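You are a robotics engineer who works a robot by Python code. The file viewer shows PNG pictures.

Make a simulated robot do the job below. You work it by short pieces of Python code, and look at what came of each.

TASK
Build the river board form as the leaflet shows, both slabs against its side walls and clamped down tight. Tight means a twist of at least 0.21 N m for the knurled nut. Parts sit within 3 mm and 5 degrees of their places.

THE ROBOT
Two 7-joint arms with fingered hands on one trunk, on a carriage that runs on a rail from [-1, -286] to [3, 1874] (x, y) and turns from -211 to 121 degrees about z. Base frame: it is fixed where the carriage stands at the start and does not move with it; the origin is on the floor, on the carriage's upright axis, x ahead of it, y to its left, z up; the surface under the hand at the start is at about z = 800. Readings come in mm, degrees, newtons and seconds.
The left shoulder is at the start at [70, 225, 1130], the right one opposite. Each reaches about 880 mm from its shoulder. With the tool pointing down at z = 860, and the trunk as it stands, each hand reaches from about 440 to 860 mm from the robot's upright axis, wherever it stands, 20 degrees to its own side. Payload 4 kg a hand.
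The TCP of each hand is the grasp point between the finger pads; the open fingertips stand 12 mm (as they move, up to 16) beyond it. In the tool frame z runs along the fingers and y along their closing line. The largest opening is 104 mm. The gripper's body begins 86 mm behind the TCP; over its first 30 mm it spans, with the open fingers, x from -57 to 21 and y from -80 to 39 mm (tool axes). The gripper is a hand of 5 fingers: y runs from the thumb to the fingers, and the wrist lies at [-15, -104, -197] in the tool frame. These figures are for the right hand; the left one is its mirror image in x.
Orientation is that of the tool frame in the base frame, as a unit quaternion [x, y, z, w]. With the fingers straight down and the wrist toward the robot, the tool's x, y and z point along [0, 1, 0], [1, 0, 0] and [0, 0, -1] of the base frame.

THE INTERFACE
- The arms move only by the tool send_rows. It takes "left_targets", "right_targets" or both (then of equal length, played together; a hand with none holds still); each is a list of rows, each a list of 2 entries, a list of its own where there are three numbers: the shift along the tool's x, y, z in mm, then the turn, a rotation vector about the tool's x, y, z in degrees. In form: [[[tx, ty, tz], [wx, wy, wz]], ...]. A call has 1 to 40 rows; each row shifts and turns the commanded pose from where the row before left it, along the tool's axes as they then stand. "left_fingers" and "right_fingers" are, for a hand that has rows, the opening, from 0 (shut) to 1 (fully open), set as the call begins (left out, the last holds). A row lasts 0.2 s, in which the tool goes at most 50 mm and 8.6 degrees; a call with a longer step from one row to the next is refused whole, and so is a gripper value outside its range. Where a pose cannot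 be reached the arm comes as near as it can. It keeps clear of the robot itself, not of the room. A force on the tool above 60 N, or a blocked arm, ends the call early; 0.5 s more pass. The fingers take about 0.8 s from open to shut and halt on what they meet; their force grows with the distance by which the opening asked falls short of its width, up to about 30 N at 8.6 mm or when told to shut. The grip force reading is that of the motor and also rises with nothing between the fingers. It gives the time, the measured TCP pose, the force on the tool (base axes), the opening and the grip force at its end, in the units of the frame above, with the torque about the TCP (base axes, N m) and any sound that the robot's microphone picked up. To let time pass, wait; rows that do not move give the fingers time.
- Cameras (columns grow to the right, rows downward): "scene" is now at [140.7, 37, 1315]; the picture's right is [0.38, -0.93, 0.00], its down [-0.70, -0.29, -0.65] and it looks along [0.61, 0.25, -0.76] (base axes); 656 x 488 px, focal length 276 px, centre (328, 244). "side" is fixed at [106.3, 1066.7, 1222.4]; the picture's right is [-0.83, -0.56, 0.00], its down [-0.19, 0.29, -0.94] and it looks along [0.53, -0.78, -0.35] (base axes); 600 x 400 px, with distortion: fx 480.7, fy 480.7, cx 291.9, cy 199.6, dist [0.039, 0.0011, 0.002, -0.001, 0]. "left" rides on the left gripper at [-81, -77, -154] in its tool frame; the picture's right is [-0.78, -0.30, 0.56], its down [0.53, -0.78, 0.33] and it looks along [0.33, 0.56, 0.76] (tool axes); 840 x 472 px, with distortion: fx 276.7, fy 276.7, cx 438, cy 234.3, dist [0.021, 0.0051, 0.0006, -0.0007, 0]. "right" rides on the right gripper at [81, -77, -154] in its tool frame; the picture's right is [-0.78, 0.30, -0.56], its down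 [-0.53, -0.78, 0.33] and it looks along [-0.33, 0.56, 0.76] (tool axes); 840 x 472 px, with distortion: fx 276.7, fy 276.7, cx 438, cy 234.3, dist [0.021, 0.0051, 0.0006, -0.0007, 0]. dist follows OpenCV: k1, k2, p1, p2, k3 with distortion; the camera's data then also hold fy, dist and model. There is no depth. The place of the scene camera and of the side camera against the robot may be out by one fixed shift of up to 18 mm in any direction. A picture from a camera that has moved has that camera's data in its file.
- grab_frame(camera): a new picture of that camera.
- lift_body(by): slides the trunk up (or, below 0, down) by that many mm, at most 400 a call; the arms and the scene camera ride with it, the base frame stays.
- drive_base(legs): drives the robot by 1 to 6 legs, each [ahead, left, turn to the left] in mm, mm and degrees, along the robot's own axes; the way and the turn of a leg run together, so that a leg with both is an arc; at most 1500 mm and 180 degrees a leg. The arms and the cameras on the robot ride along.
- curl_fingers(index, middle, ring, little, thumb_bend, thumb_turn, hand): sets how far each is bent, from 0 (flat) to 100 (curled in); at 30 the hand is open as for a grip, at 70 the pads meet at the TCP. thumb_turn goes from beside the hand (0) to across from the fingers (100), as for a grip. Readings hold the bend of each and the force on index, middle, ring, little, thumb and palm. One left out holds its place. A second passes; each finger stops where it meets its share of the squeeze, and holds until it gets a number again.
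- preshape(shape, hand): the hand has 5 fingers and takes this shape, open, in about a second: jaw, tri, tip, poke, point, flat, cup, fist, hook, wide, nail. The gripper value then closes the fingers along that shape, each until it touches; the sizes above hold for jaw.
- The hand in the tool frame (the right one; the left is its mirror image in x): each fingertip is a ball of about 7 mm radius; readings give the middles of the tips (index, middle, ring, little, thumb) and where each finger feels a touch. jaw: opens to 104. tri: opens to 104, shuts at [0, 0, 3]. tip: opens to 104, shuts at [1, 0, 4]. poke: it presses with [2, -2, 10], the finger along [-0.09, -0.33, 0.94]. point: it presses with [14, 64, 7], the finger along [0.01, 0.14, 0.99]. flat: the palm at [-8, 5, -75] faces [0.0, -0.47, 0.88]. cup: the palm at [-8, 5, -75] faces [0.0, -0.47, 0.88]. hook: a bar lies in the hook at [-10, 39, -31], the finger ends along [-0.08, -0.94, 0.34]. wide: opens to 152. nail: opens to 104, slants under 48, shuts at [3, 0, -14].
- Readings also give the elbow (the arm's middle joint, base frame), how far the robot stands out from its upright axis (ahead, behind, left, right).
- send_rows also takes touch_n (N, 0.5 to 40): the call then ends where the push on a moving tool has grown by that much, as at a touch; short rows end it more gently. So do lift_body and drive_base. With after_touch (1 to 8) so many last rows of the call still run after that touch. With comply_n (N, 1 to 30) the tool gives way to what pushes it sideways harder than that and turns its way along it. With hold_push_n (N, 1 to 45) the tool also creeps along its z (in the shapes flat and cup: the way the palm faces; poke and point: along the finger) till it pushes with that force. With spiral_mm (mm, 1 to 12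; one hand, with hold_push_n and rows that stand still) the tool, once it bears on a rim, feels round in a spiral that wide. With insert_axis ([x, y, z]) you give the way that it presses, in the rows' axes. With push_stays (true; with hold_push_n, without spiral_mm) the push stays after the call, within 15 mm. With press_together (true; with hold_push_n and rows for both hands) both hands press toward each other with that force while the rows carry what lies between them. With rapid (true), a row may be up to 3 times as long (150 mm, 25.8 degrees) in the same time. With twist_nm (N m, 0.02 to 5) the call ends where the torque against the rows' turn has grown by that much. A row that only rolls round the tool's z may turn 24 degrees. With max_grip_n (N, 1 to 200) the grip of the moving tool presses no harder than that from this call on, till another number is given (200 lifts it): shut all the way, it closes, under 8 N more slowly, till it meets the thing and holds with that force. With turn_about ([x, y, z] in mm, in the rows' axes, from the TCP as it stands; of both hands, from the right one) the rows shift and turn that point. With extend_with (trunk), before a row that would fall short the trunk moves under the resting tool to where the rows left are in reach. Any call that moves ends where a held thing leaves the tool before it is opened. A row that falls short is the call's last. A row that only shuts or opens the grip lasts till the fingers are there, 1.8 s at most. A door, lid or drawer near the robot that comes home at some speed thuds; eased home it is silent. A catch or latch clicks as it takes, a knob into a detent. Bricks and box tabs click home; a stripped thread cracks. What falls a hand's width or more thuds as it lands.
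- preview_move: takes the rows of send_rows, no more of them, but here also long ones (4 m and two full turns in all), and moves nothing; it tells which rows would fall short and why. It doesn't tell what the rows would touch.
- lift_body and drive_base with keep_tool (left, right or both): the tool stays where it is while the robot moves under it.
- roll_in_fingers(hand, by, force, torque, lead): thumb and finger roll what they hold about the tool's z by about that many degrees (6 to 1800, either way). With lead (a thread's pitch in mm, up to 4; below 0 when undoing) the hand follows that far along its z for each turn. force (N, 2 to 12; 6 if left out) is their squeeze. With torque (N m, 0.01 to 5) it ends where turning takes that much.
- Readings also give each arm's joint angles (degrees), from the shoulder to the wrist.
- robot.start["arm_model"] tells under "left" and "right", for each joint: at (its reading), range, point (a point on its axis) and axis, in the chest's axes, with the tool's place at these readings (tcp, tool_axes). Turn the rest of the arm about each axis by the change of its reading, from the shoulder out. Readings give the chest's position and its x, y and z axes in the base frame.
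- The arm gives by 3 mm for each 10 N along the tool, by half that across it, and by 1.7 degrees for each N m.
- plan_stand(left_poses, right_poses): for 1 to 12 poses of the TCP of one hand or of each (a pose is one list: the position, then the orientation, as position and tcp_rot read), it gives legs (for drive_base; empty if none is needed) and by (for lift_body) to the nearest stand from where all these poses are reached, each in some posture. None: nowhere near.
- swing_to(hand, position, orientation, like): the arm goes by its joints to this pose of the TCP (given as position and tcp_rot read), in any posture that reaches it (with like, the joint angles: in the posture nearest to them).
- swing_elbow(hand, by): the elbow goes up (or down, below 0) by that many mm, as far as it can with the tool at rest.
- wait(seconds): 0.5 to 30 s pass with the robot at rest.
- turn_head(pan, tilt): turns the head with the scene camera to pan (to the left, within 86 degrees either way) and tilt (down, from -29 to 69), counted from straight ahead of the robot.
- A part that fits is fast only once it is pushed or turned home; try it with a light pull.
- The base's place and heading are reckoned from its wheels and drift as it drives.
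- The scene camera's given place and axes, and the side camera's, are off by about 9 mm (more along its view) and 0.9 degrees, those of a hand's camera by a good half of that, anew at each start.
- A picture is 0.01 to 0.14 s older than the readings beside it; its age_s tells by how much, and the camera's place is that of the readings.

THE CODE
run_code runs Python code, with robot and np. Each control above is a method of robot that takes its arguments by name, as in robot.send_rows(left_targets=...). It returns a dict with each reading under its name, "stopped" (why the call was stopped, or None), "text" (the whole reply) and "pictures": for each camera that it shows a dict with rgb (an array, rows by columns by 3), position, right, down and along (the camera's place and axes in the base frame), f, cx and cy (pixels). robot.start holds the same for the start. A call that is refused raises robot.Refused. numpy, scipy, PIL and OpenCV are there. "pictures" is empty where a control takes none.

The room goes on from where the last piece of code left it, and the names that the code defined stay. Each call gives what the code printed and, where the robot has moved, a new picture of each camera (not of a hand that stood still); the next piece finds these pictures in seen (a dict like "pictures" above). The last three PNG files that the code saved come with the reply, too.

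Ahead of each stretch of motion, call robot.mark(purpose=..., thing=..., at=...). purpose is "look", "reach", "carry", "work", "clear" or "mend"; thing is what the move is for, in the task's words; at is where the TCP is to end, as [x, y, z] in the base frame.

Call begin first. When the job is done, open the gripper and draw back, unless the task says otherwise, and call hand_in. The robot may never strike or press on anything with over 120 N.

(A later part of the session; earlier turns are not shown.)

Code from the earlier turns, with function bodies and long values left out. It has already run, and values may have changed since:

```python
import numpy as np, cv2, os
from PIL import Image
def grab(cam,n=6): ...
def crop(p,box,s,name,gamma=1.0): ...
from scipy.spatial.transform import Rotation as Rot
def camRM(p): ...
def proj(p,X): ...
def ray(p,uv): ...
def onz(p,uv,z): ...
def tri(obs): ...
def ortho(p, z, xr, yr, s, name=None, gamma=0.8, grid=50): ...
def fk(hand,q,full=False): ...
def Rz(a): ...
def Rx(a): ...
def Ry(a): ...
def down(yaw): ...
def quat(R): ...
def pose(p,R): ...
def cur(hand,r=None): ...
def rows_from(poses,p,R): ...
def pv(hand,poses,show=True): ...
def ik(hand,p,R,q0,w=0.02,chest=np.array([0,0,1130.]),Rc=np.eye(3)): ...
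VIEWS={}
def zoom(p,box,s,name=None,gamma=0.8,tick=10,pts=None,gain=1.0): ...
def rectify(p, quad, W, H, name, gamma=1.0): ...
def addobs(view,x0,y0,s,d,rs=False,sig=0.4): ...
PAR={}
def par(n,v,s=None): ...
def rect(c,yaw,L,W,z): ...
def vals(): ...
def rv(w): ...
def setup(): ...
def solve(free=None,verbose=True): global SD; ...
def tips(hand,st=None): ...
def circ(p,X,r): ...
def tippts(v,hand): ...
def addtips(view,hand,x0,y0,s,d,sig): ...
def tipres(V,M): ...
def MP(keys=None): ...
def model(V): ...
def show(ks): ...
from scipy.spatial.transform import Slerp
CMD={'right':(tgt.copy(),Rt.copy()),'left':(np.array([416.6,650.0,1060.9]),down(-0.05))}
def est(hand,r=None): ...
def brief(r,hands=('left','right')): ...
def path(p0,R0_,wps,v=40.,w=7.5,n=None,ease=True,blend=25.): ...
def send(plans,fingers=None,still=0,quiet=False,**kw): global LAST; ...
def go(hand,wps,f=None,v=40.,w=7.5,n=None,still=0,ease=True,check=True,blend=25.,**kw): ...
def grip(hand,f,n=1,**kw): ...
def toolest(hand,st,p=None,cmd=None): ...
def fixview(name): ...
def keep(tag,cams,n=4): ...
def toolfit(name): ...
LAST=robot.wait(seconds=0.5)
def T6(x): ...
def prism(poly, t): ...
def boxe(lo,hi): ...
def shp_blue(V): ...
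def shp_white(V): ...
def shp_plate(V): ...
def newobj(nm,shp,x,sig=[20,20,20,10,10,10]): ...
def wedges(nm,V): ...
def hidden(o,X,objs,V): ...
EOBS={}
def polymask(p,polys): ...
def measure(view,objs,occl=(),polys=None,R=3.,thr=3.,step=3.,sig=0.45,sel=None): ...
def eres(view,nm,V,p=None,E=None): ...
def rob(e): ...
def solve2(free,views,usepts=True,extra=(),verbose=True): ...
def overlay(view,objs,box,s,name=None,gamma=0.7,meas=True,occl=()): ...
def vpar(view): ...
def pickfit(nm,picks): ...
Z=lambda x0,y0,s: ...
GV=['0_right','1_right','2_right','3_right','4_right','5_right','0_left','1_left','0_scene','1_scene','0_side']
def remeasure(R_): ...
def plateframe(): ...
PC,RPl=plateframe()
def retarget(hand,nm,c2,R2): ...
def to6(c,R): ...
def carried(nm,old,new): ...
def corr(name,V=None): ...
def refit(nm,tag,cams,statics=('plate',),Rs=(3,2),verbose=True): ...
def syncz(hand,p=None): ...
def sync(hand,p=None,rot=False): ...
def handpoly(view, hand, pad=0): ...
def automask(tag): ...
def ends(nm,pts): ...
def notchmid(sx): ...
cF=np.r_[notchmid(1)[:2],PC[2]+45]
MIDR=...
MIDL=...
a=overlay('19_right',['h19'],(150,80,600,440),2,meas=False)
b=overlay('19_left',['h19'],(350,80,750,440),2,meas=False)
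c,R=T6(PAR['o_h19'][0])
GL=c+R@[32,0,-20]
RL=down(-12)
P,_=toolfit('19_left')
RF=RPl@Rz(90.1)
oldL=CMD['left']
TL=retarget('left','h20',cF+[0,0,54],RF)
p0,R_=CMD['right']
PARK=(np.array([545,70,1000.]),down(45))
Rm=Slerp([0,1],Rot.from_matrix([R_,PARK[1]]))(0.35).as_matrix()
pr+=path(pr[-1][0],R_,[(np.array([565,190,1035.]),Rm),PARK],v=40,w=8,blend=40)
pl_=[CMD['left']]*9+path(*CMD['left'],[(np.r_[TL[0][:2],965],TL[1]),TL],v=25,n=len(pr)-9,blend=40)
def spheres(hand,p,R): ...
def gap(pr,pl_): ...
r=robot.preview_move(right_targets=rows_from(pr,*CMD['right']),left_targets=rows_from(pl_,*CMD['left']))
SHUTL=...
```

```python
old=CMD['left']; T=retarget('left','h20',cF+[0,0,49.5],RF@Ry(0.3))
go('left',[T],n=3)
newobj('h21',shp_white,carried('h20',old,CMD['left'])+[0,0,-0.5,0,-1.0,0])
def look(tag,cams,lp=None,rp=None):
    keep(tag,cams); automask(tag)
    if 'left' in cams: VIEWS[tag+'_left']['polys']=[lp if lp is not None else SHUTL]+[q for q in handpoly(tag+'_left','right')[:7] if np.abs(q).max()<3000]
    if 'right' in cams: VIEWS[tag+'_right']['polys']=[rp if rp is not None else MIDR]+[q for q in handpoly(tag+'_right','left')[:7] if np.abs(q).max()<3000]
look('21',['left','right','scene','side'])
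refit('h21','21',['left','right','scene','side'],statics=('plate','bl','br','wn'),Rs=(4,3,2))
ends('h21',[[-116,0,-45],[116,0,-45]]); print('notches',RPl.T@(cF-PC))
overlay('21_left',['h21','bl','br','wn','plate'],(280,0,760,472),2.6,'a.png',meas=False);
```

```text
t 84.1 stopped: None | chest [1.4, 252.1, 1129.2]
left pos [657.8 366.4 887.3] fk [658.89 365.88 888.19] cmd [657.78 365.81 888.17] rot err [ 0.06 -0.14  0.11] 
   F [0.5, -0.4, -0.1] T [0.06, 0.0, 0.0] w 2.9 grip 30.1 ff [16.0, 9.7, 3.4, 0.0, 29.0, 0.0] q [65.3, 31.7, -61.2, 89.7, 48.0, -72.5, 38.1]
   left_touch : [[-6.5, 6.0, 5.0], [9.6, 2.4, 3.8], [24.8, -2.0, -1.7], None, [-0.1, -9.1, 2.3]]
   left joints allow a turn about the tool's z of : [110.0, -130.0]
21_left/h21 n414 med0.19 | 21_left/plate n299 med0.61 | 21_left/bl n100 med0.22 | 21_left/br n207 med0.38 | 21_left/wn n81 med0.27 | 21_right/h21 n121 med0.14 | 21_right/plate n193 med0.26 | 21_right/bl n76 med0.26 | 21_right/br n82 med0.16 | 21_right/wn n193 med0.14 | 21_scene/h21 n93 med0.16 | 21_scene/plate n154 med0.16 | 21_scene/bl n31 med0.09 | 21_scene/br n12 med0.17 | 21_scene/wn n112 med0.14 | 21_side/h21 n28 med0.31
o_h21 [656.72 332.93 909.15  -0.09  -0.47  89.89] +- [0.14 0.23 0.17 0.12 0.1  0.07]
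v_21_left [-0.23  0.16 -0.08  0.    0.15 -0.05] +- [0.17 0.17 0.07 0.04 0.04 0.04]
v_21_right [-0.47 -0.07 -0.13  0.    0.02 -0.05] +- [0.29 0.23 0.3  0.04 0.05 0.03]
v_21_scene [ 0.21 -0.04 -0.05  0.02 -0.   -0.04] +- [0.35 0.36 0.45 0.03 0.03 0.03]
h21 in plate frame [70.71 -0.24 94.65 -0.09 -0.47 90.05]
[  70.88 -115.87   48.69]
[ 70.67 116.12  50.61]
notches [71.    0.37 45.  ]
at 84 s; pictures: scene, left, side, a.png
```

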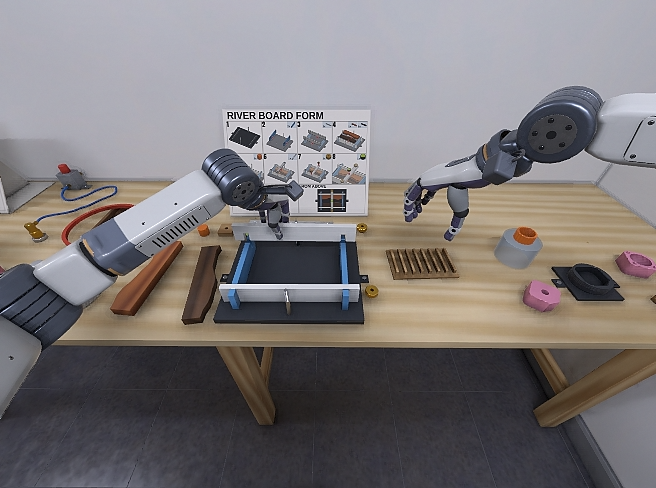

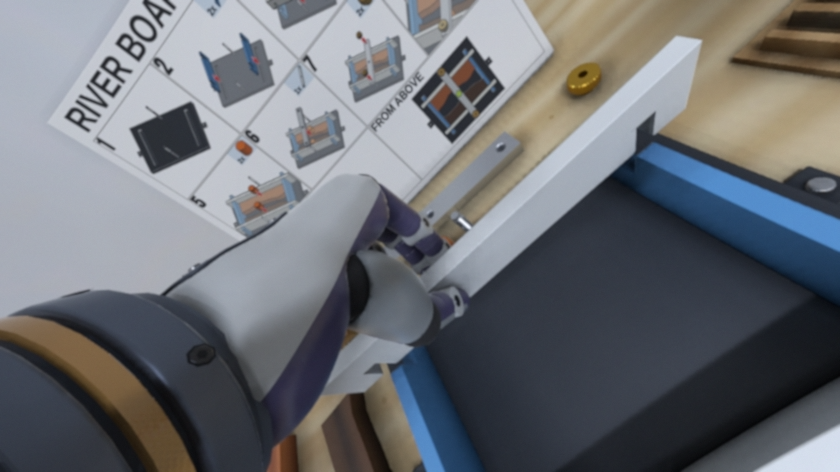

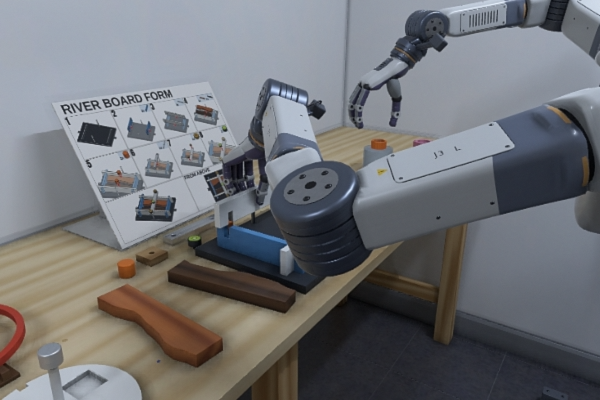

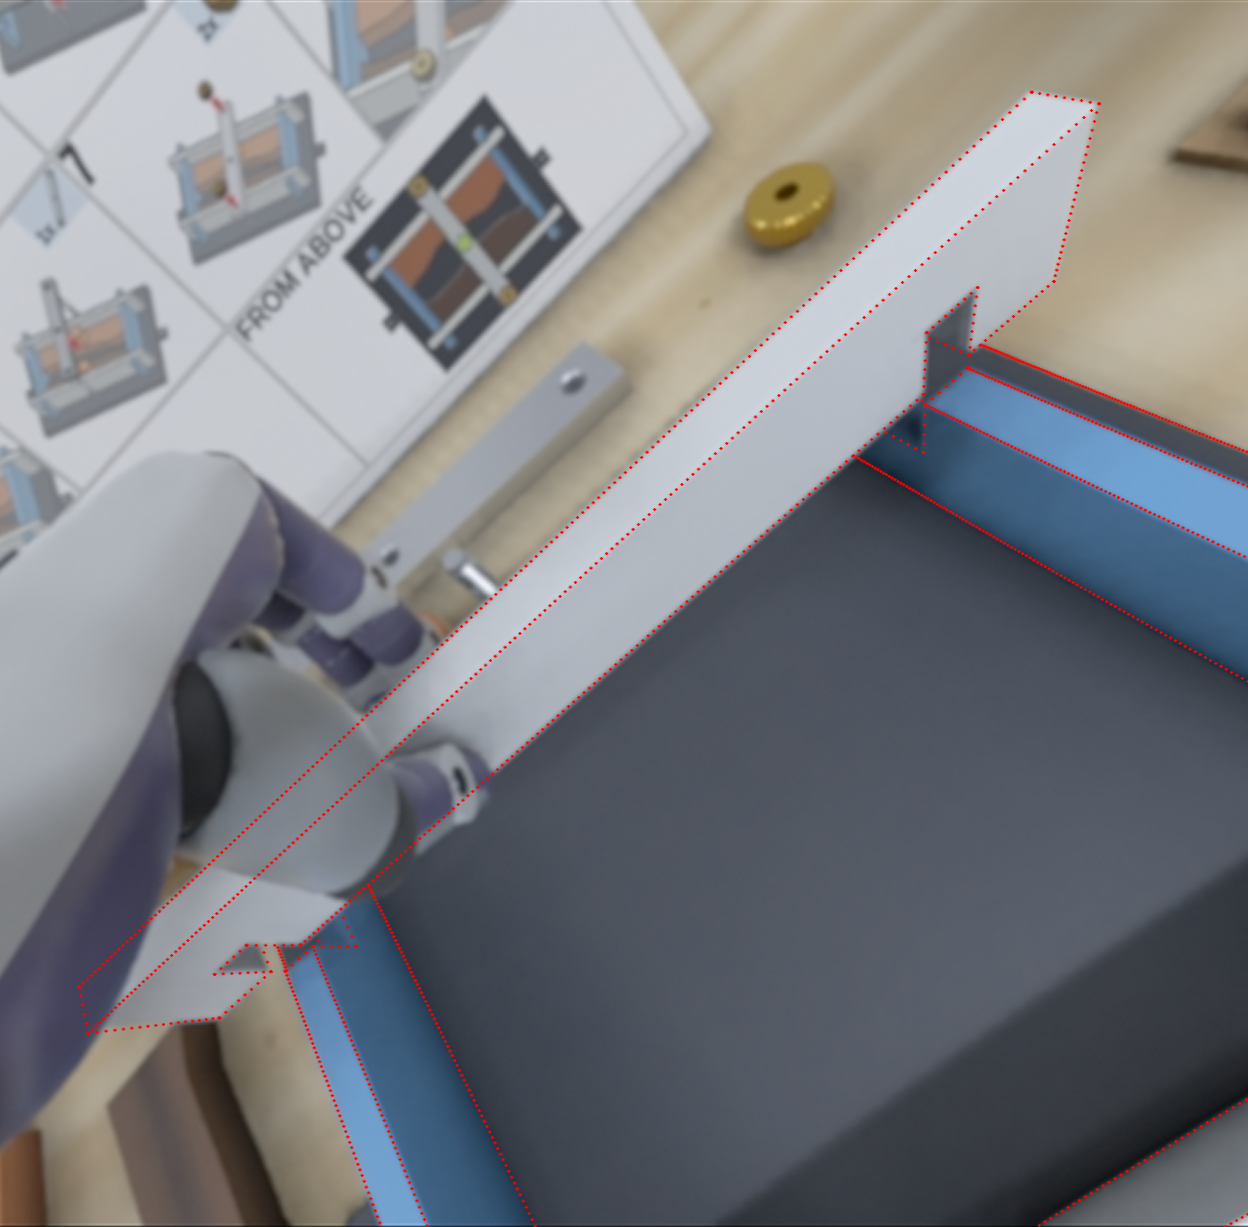

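```python
old=CMD['left']
ps=[retarget('left','h21',cF+[0,0,h],RF@Rz(-0.1)@Ry(a)) for h,a in[(47,0),(43,0.3),(38,0.5),(33,0.6),(28,0.7),(23,0.8),(18,0.9),(13,1.0),(8,1.0),(3,1.0),(-0.5,1.0),(-4,1.0)]]
send({'left':ps},touch_n=7)
look('22',['left','right','scene','side'])
P=syncz('left',VIEWS['22_left']); print(P)
x=PAR['o_h21'][0].copy(); newobj('h22',shp_white,np.r_[cF[:2],x[2]+P[2]-old[0][2],0,0,89.9])
refit('h22','22',['left','right','scene','side'],statics=('plate','bl','br','wn'),Rs=(3,2))
ends('h22',[[-116,0,-45],[116,0,-45]])
overlay('22_left',['h22','bl','br','wn','plate'],(280,0,760,472),2.6,'a.png',meas=False);
```

```text
t 86.9 stopped: None | chest [-0.5, 252.0, 1129.8]
left pos [659.5 367.7 837.4] fk [658.93 365.65 837.84] cmd [658.07 365.87 833.68] rot err [ 0.15 -0.15  0.24] 
   F [-0.8, 0.5, 5.0] T [0.09, 0.0, 0.05] w 3.3 grip 30.1 ff [16.8, 10.3, 3.6, 0.0, 31.8, 0.0] q [60.2, 31.4, -61.8, 87.2, 45.3, -66.4, 37.8]
   left_touch : [[-6.0, 6.9, 3.8], [8.9, 1.9, 2.9], [26.1, -1.6, -1.0], None, [1.6, -8.2, 3.1]]
   left joints allow a turn about the tool's z of : [100.0, -130.0]
[659.84 366.77 837.61]
22_left/h22 n260 med0.26 | 22_left/plate n242 med0.73 | 22_left/bl n109 med0.43 | 22_left/br n314 med0.08 | 22_left/wn n11 med1.70 | 22_right/h22 n61 med0.25 | 22_right/plate n199 med0.25 | 22_right/bl n65 med0.25 | 22_right/br n83 med0.15 | 22_right/wn n191 med0.13 | 22_scene/h22 n46 med0.17 | 22_scene/plate n143 med0.17 | 22_scene/bl n29 med0.07 | 22_scene/br n11 med0.15 | 22_scene/wn n111 med0.20 | 22_side/h22 n16 med0.25
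o_h22 [657.32 333.94 860.08  -1.55  -0.07  89.9 ] +- [0.19 0.31 0.24 0.34 0.14 0.09]
v_22_left [-0.62 -0.49  0.07  0.05  0.08  0.11] +- [0.2  0.2  0.06 0.05 0.05 0.04]
v_22_right [-1.09  0.14  0.29 -0.02  0.    0.04] +- [0.28 0.23 0.33 0.04 0.04 0.03]
v_22_scene [-0.24 -0.06  0.15 -0.    0.01 -0.01] +- [0.36 0.36 0.47 0.03 0.03 0.03]
h22 in plate frame [71.31  0.77 45.59 -1.55 -0.07 90.06]
[  72.66 -115.18    0.47]
[ 72.4  116.82   0.74]
at 87 s; pictures: scene, left, side, a.png
```

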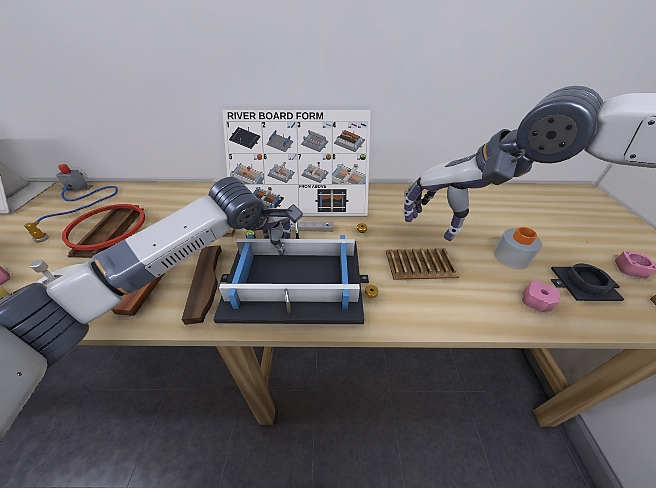

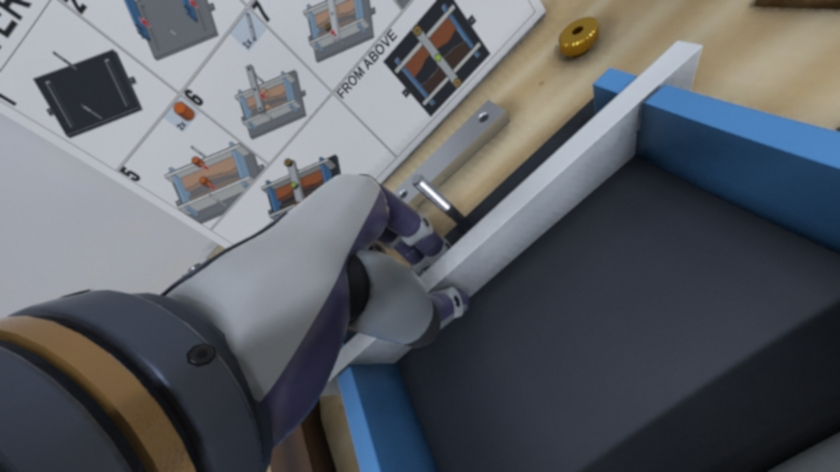

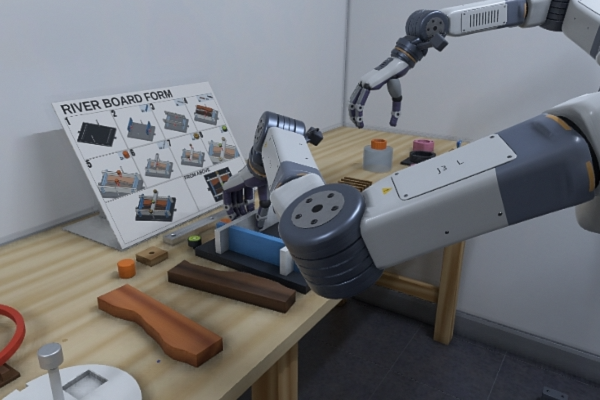

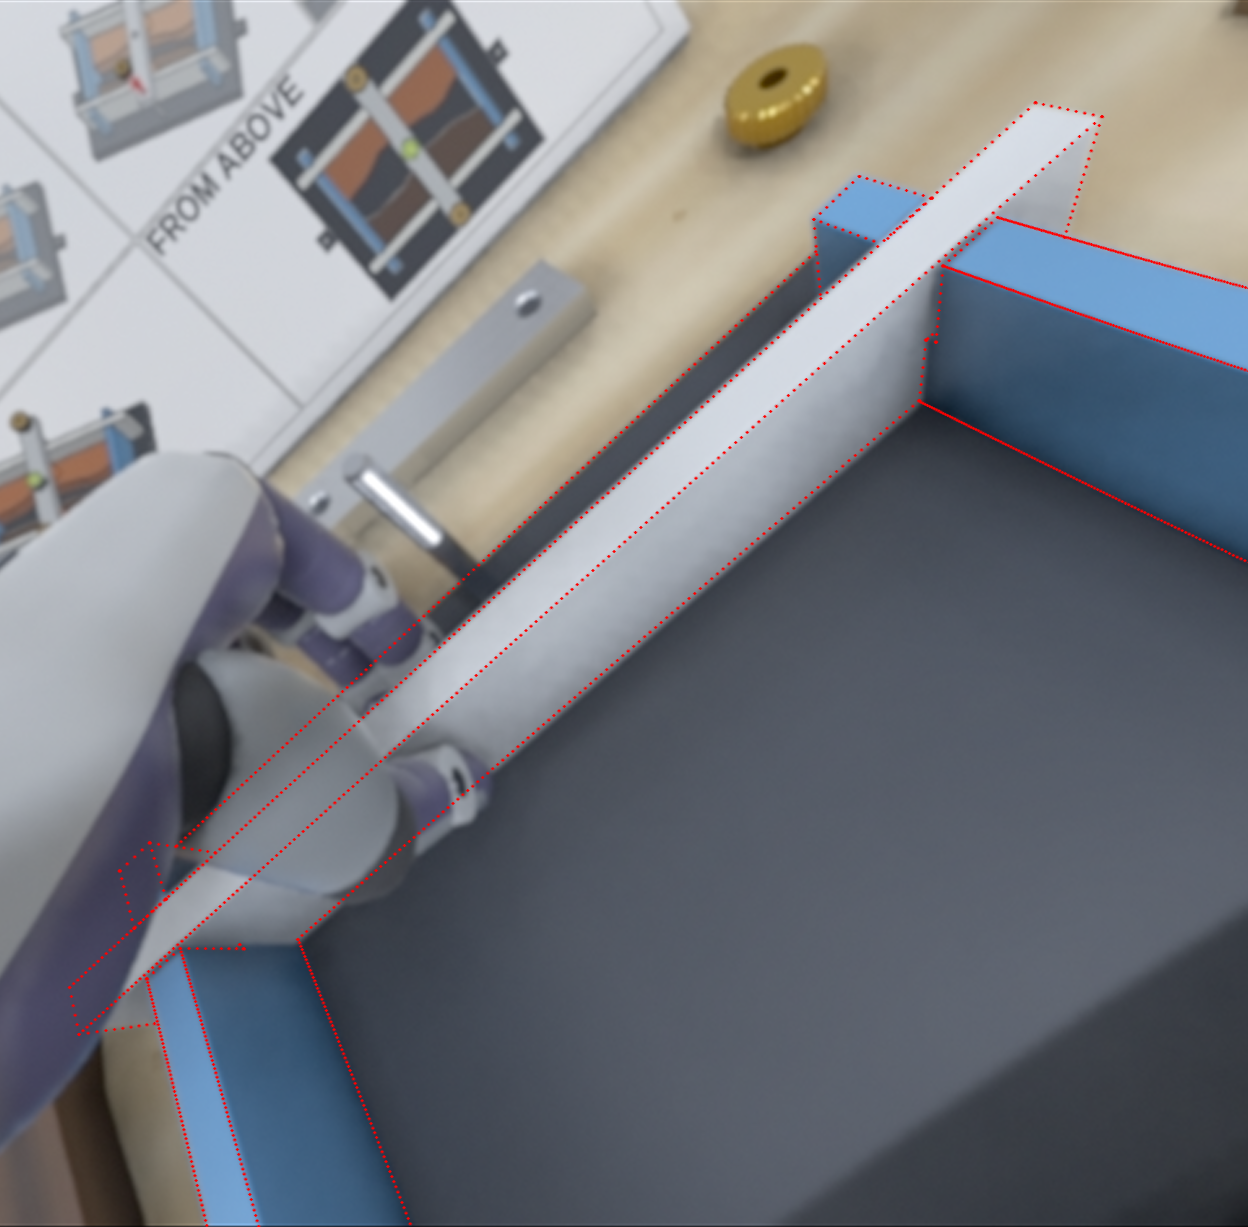

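```python
newobj('wf',shp_white,to6(cF,RPl@Rz(90.05)))
solve2([k for k in PAR if k.startswith(('X_','T_'))],GV,verbose=False)
for k in PAR:
    if k.startswith(('X_','T_')): print(k,PAR[k][0])
ims=[ortho(corr(v),819,(440,720),(490,730),2.6,grid=20,gamma=0.7) for v in('1_left','14_right','5_right')]
Image.fromarray(np.hstack(ims)).save('a.png')
# leaflet plane from its corners
p=corr('1_right'); LBL=PAR['X_lfBL'][0]; LBR=PAR['X_lfBR'][0]
z=Z(215,100,8); z1=Z(190,0,5)
LTR,e=tri([(corr('1_right'),z1(1516,516)),(corr('0_side'),(40+844/5,70+57/5)),(corr('0_scene'),(255+1135/7,30+203/7))]); print(LTR,e)
LTL,e=tri([(corr('0_left'),(280+52/4,270/4)),(corr('0_side'),(40+60/5,70+165/5)),(corr('19_right'),(853/5,190+56/5))]); print(LTL,e)
lu=(LBR-LBL+LTR-LTL)/2; lv=(LBL-LTL+LBR-LTR)/2; print(np.linalg.norm(lu),np.linalg.norm(lv)); LW,LH=np.linalg.norm(lu),np.linalg.norm(lv); lu/=LW; lv/=LH; L0=(LBL+LBR+LTL+LTR)/4-lu*LW/2-lv*LH/2
def leaf(view,box,s,gamma=0.9):
    p=corr(view); U,V_=np.meshgrid(box[0]+np.arange(int((box[2]-box[0])*s))/s,box[1]+np.arange(int((box[3]-box[1])*s))/s)
    uv=proj(p,L0+U[...,None]*lu+V_[...,None]*lv).astype(np.float32)
    a=cv2.remap(p['rgb'].astype(np.float32),uv[...,0],uv[...,1],cv2.INTER_LANCZOS4); a=a/np.percentile(a,90)*235
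    return np.clip(255*(np.clip(a,0,255)/255)**gamma,0,255).astype(np.uint8)
Image.fromarray(leaf('19_right',(0,0,LW,LH),3.5)).save('b.png')
Image.fromarray(np.hstack([leaf(v,(250,200,380,295),6,0.7) for v in('22_left','0_right')])).save('c.png')
```

```text
X_H1 [786.2  467.38 814.28]
X_H2 [782.74 361.4  814.42]
X_H3 [778.9  255.72 814.72]
X_blk [761.62 542.59 813.48]
X_dFL [676.43 581.93 819.21]
X_dFR [683.73 536.81 818.48]
X_dNL [461.22 548.57 818.56]
X_dNR [466.61 515.11 817.98]
X_faBL [839.19 285.24 816.19]
X_faBR [841.52 199.41 814.09]
X_faTL [873.33 285.73 873.5 ]
X_faTR [874.48 199.38 872.61]
T_k1 [826.7  474.97]
T_k2 [771.59 196.56]
T_k3 [660.24 516.77]
X_lev [728.55 466.82 821.75]
X_lfBL [832.32 552.01 805.04]
X_lfBR [835.31 133.   804.38]
X_nutF [767.9  156.75 817.63]
X_nutN [539.56 155.24 818.  ]
X_rFL [703.36 695.7  818.46]
X_rFR [698.73 645.82 819.45]
X_rNL [485.39 705.22 820.1 ]
X_rNR [483.86 665.81 813.09]
X_sL [586.64 500.53 805.01]
X_sR [584.93 166.66 806.65]
X_spA [731.59 372.43 823.61]
X_spB [752.48 604.18 822.94]
[ 983.57  133.58 1064.92] [array([-0.22,  1.06]), array([-0.43, -0.44]), array([-0.1 , -0.09])]
[ 980.79  552.78 1064.65] [array([0.34, 0.72]), array([-0.16, -0.46]), array([0.63, 0.31])]
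419.1158512497398 299.4157743082323
at 87 s; pictures: a.png, b.png, c.png
```

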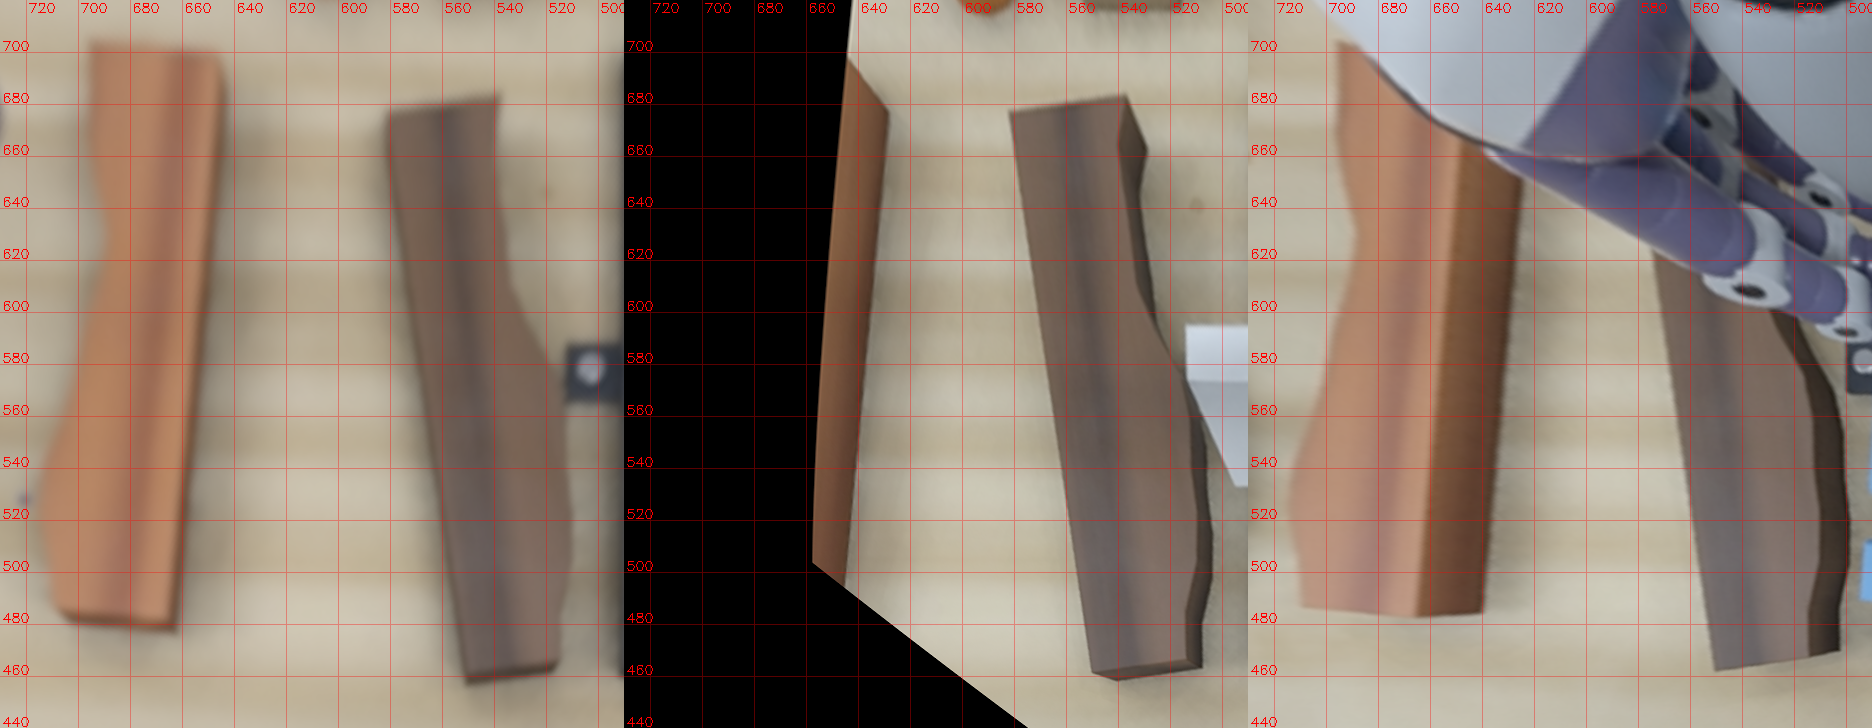

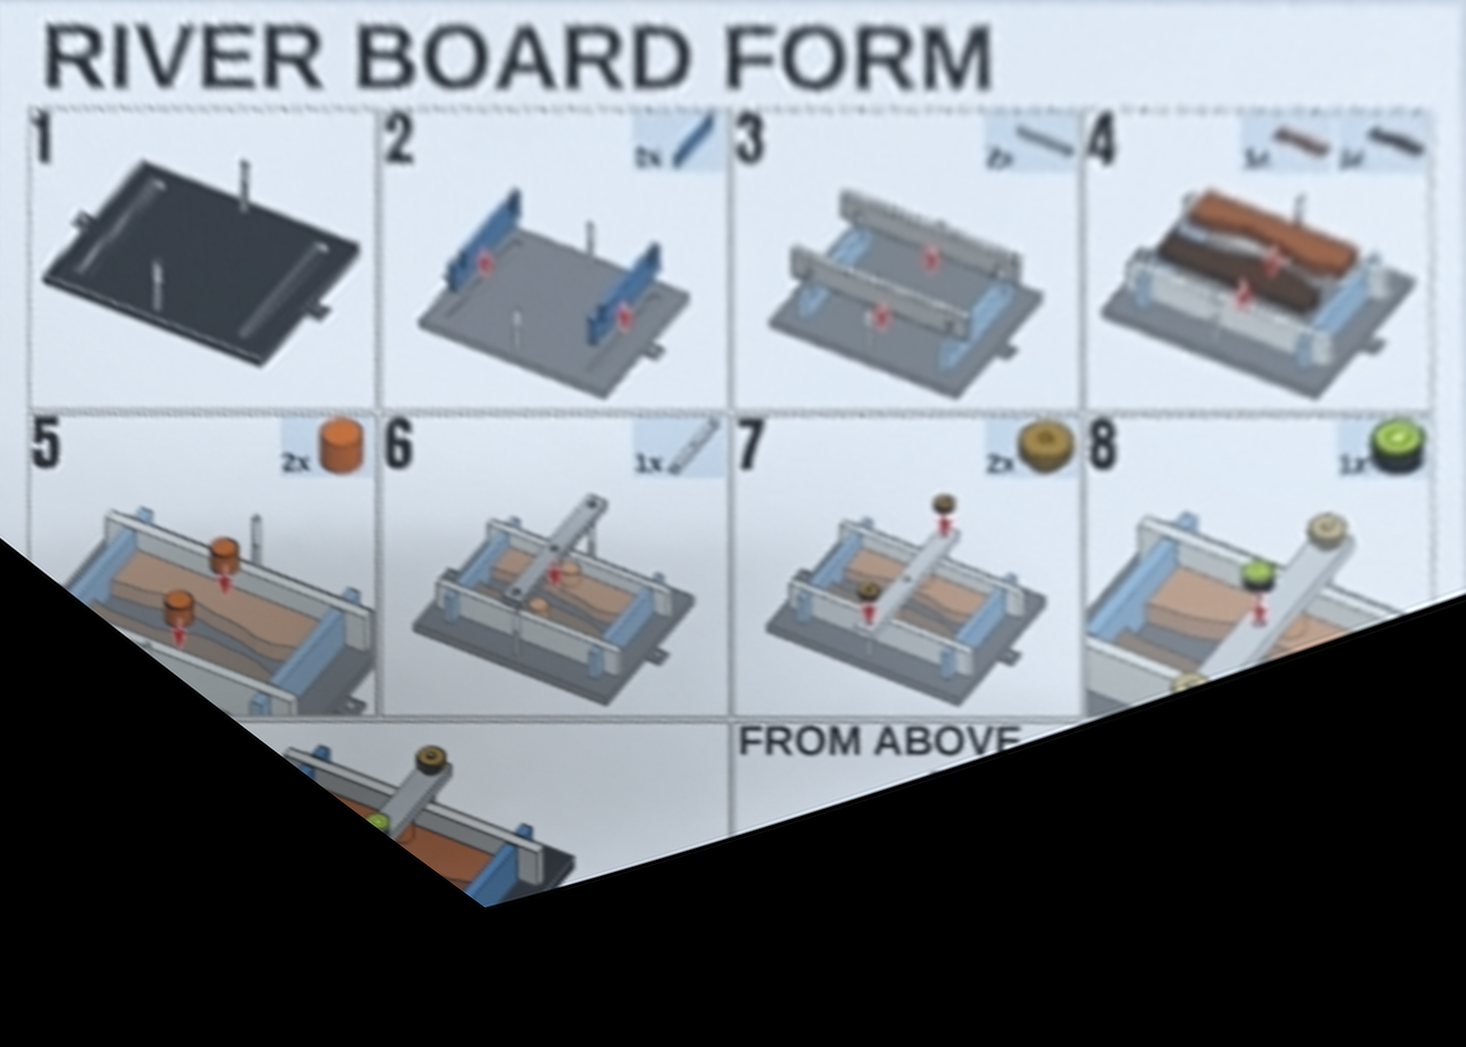

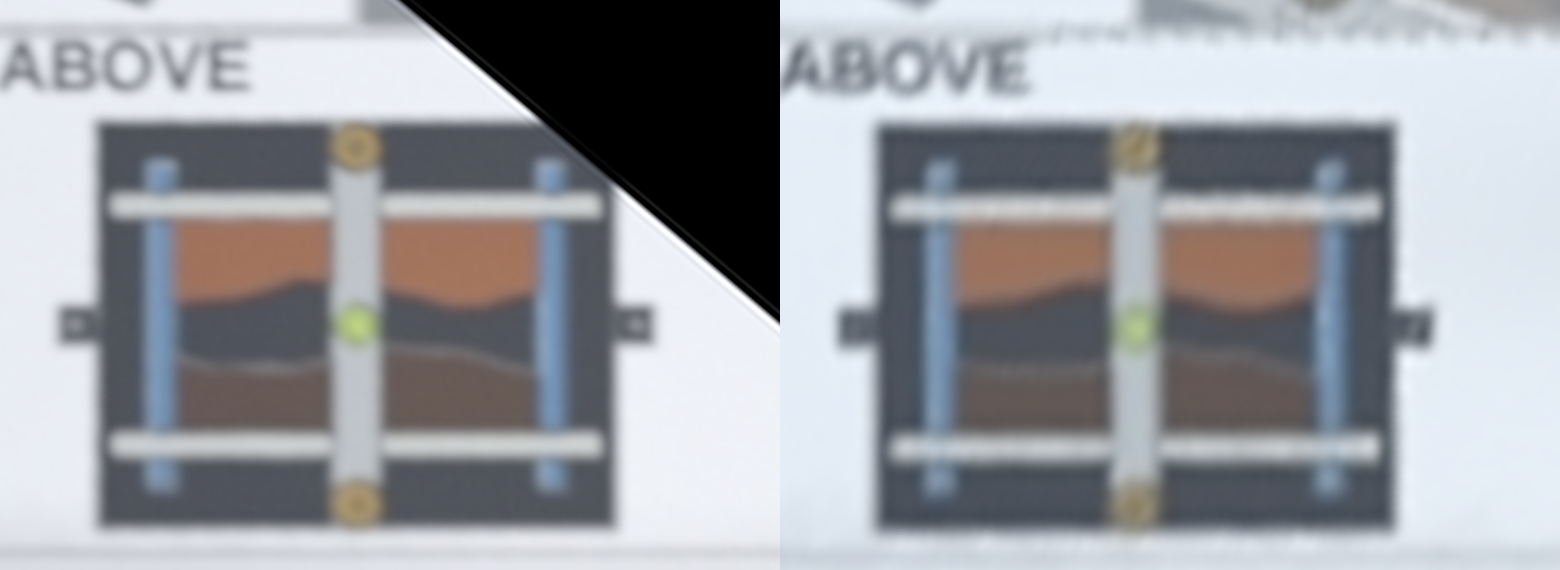

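```python
NK=19
def mkslab(key,sg):
    def shp(V):
        w=V['sw_'+key]; L,h,bv=V['sd_'+key]; xs=np.linspace(-L/2,L/2,NK); E=[]
        for z,b in((0,0),(-h,bv)):
            E.append(([-L/2,0,z],[L/2,0,z]))
            for i in(0,-1): E.append(([xs[i],0,z],[xs[i],sg*(w[i]+b),z]))
            for i in range(NK-1): E.append(([xs[i],sg*(w[i]+b),z],[xs[i+1],sg*(w[i+1]+b),z]))
        for i in(0,-1): E.append(([xs[i],0,0],[xs[i],0,-h])); E.append(([xs[i],sg*w[i],0],[xs[i],sg*(w[i]+bv),-h]))
        B=[]
        for i in range(NK-1):
            m=sg*(min(w[i],w[i+1])-0.3); B.append(([xs[i]-(0.3 if i else 0),min(0,m),-h],[xs[i+1]+(0.3 if i<NK-2 else 0),max(0,m),0]))
        return np.array(E,float),B
    return shp
shp_dark=mkslab('d',-1); shp_red=mkslab('r',1)
def outline(pts,off,A,B):
    q=np.array([(720-j/2.6,730-(i-off)/2.6) for i,j in pts]); A=np.array([720-A[1]/2.6,730-(A[0]-off)/2.6]); B=np.array([720-B[1]/2.6,730-(B[0]-off)/2.6])
    c=(A+B)/2; ex=(A-B)/np.linalg.norm(A-B); ey=np.array([-ex[1],ex[0]]); s=(q-c)@ex; w=np.abs((q-c)@ey); o=np.argsort(s)
    return c,np.degrees(np.arctan2(ex[1],ex[0])),np.interp(np.linspace(-109,109,NK),s[o],w[o])
c,yw,w=outline([(1127,94),(1119,145),(1126,200),(1136,270),(1150,315),(1172,360),(1189,410),(1192,470),(1197,530),(1186,610),(1187,658)],624,(1009,110),(1092,672))
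for k in('sw_d','sd_d','sw_r','sd_r'): PAR.pop(k,None)
par('sw_d',w,np.full(NK,1.5)); par('sd_d',[218.3,18.8,2.5],[1,1,2]); newobj('dark',shp_dark,[*c,819,0,0,yw],[3,3,1,.1,.05,2])
c,yw,w=outline([(90,40),(90,100),(92,160),(105,225),(100,270),(85,340),(66,410),(48,470),(38,510),(47,570),(55,608)],0,(219,53),(173,618))
par('sw_r',w,np.full(NK,1.5)); par('sd_r',[218.3,18.8,2.5],[1,1,2]); newobj('red',shp_red,[*c,819,0,0,yw],[3,3,1,.1,.05,2])
SV=['1_left','1_right','5_right','6_right','14_right','15_right','16_right','0_side','1_scene','2_right']
for v in('14_right','15_right','16_right'): pass
for R_ in(2.5,2,1.5):
    for v in SV:
        occ=['plate']+{'5_right':['h5'],'6_right':['h6'],'14_right':['h14'],'15_right':['h15'],'16_right':['h16']}.get(v,[])
        measure(v,['dark','red'],occl=occ,R=R_,step=3)
    keepE={k:EOBS.pop(k) for k in list(EOBS) if k[1] not in('dark','red')}
    solve2(['o_dark','o_red','sw_d','sw_r','sd_d','sd_r'],SV,usepts=False,verbose=R_<2); EOBS.update(keepE)
show(['o_dark','o_red','sd_d','sd_r','sw_d','sw_r'])
print('river',130-PAR['sw_d'][0]-PAR['sw_r'][0])
a=overlay('5_right',['dark','red'],(300,50,560,260),3.5,meas=False); b=overlay('1_left',['dark','red'],(430,120,640,330),3.5,meas=False)
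Image.fromarray(np.hstack([a,b])).save('a.png')
a=overlay('14_right',['dark'],(90,30,390,250),3.5,'b.png',meas=False)
a=zoom(corr('19_right'),(390,190,530,390),4); b=zoom(corr('19_left'),(480,200,620,400),4); c=zoom(corr('21_scene'),(390,150,490,250),8)
Image.fromarray(np.hstack([a,zoom(corr('21_right'),(390,190,530,390),4),c])).save('c.png')
```

```text
1_left/dark n38 med0.18 | 1_left/red n103 med0.14 | 1_right/dark n113 med0.33 | 1_right/red n35 med0.17 | 5_right/dark n120 med0.25 | 5_right/red n130 med0.09 | 6_right/dark n114 med0.19 | 6_right/red n115 med0.16 | 14_right/dark n233 med0.10 | 14_right/red n107 med0.12 | 15_right/dark n255 med0.27 | 16_right/dark n292 med0.14 | 0_side/dark n100 med0.11 | 0_side/red n103 med0.14 | 1_scene/dark n57 med0.15 | 1_scene/red n77 med0.17 | 2_right/dark n67 med0.06 | 2_right/red n71 med0.09
o_dark [569.17 566.22 819.34  -0.03   0.03   8.45] +- [0.11 0.07 0.11 0.09 0.04 0.04]
o_red [591.11 655.22 819.08   0.01  -0.01  -5.42] +- [0.2  0.12 0.11 0.09 0.04 0.06]
sd_d [217.9   19.87   0.02] +- [0.22 0.16 0.1 ]
sd_r [218.36  19.68   0.01] +- [0.37 0.12 0.43]
sw_d [36.73 37.81 41.02 46.09 48.01 49.3  49.05 51.08 51.59 50.08 45.76 41.23 38.76 39.2  39.27 39.47 39.01 41.16 45.89] +- [0.16 0.14 0.15 0.16 0.17 0.19 0.19 0.22 0.26 0.33 0.41 0.5  0.42 0.39 0.45 0.45 0.52 0.46 0.23]
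sw_r [44.61 46.99 49.87 53.64 53.13 50.98 47.58 45.21 43.34 41.87 39.6  37.69 37.82 40.96 45.05 47.7  48.56 49.48 50.53] +- [1.06 0.97 0.98 0.82 0.89 1.02 0.91 0.86 0.96 0.98 1.12 1.   1.2  1.   0.89 0.88 0.95 1.   0.78]
river [48.66 45.21 39.11 30.27 28.86 29.73 33.37 33.71 35.07 38.05 44.64 51.09 53.42 49.84 45.68 42.83 42.42 39.36 33.58]
at 87 s; pictures: a.png, b.png, c.png
```

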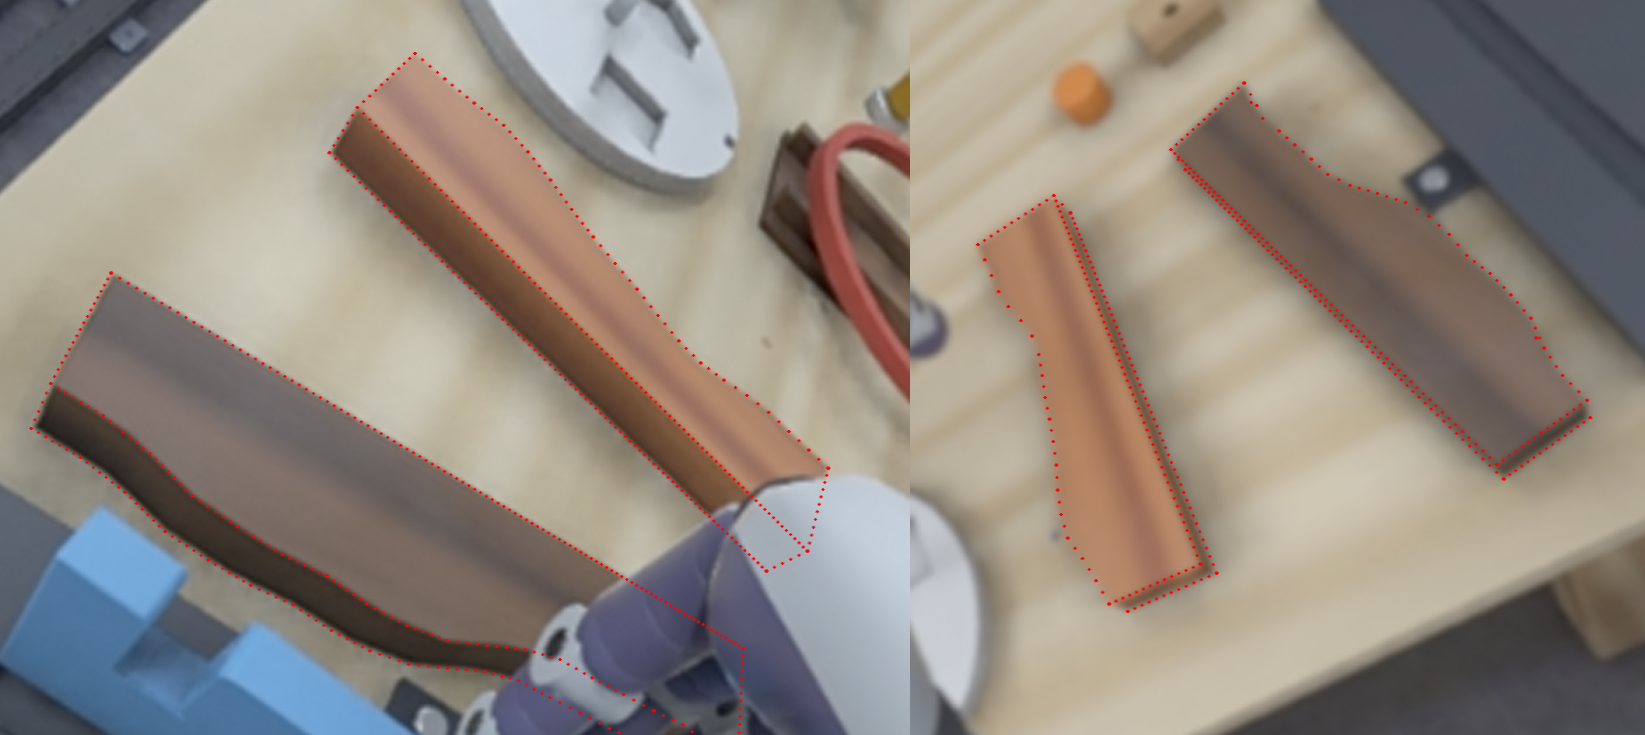

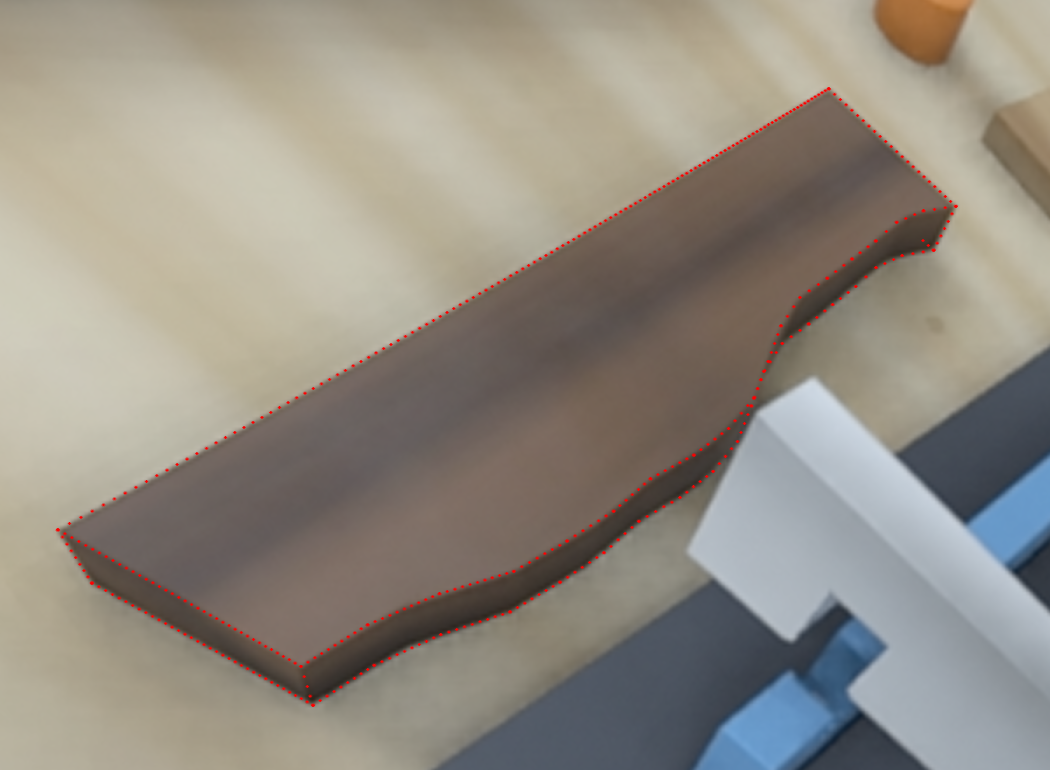

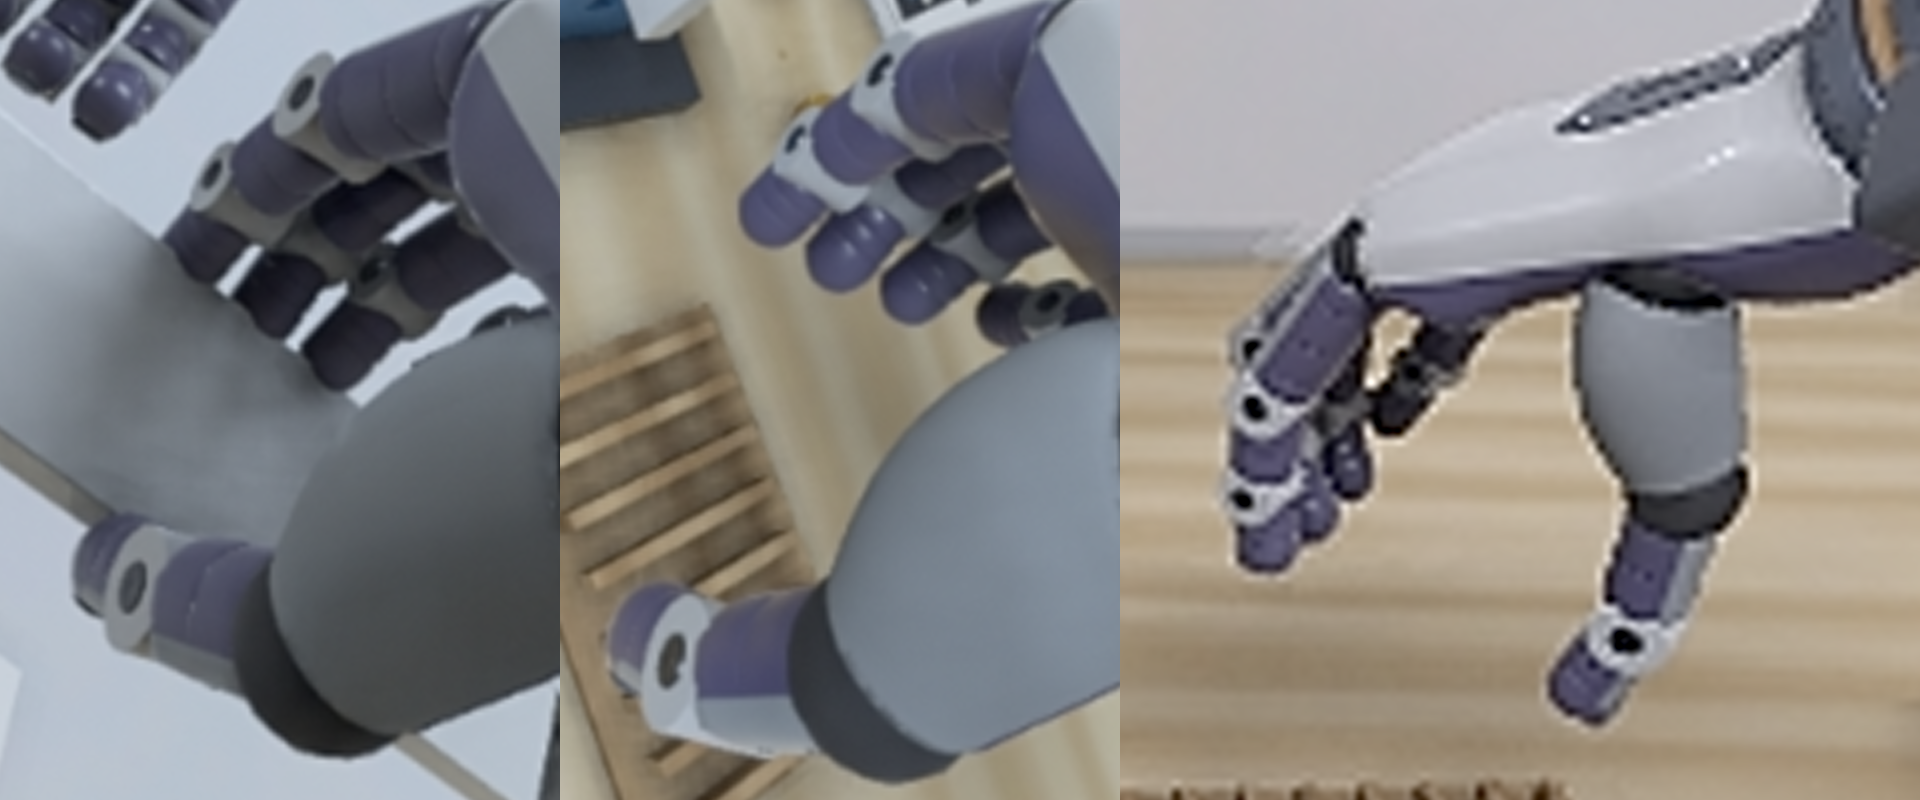

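```python
c,R=T6(PAR['o_red'][0]); wr=PAR['sw_r'][0]; SS=np.linspace(-109,109,NK)
s0=-3; w0=np.interp(s0,SS,wr); yw=PAR['o_red'][0][5]
Rg=down(yw-90-8); G5=c+R@[s0,w0/2,-5.5]; print(G5,w0)
robot.mark(purpose='clear',thing='second side wall',at=[658,366,905.])
p0,R_=CMD['left']
send({'left':[(p0+[0,0,z],R_) for z in(0.5,1,1,7,22,44,68)]},{'left':26/104},quiet=True)
robot.mark(purpose='reach',thing='reddish slab',at=G5.tolist())
go('left',[(p0+[-5,40,88],Rz(-10)@R_),(np.r_[G5[:2],905]+[5,-30,0],Rg),(G5+[0,0,30],Rg)],f=60/104,v=45,blend=40)
MIDL2=[(492,365),(488,335),(440,310),(420,275),(385,262),(430,265),(462,240),(445,210),(385,175),(335,170),(0,170),(0,472),(280,472),(345,335),(415,375),(470,372)]
look('23',['left','right','scene','side'],lp=MIDL2)
print(sync('left',VIEWS['23_left']))
FORM=('plate','bl','br','wn','wf')
refit(['wf','wn'],'23',['right','scene'],statics=('plate','bl','br'),Rs=(2,1.5))
vpar('23_left'); measure('23_left',['red','dark']+list(FORM),R=3); solve2(['v_23_left'],['23_left']); show(['v_23_left'])
overlay('23_left',['red','dark']+list(FORM),(280,0,840,472),2.6,'a.png',meas=False);
```

```text
[590.12 676.53 813.58] 42.23402742105422
t 94.0 stopped: None | chest [1.7, 252.6, 1131.2]
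left pos [590.  678.8 839.6] fk [591.56 676.9  840.2 ] cmd [590.12 676.53 843.58] rot err [ 0.    0.   -0.02] 
   F [-0.3, 0.1, 0.2] T [-0.04, 0.01, -0.01] w 59.2 grip 0.0 ff [0.0, 0.2, 0.0, 0.0, 0.0, 0.0] q [68.0, 42.0, -50.6, 36.2, 95.5, -105.1, -110.1]
   left joints allow a turn about the tool's z of : [20.0, -280.0]
[590.49 677.85 839.13]
23_right/wf n155 med0.12 | 23_right/wn n194 med0.11 | 23_right/plate n218 med0.26 | 23_right/bl n77 med0.24 | 23_right/br n81 med0.15 | 23_scene/wf n92 med0.24 | 23_scene/wn n113 med0.18 | 23_scene/plate n143 med0.15 | 23_scene/bl n30 med0.05 | 23_scene/br n13 med0.13
o_wf [656.31 332.86 860.92  -0.93   0.17  89.68] +- [0.96 0.7  1.15 0.39 0.35 0.27]
o_wn [515.34 333.07 860.06   0.09  -0.23 -90.04] +- [0.32 0.41 0.63 0.19 0.27 0.1 ]
v_23_right [-0.4   0.2  -0.03 -0.01 -0.04  0.02] +- [0.35 0.24 0.36 0.04 0.05 0.04]
v_23_scene [ 0.04 -0.18 -0.21 -0.01  0.   -0.01] +- [0.36 0.36 0.5  0.03 0.03 0.03]
wf in plate frame [70.3  -0.32 46.43 -0.93  0.17 89.85]
wn in plate frame [-70.67  -0.51  45.57   0.09  -0.23 -89.88]
23_left/red n209 med0.28 | 23_left/dark n102 med0.34 | 23_left/plate n131 med0.51 | 23_left/bl n88 med0.21 | 23_left/br n65 med0.43 | 23_left/wn n59 med0.37 | 23_left/wf n39 med0.13
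v_23_left [ 1.43  0.17  0.22  0.02  0.02 -0.1 ] +- [0.21 0.09 0.18 0.03 0.04 0.02]
at 94 s; pictures: scene, left, side, a.png
```

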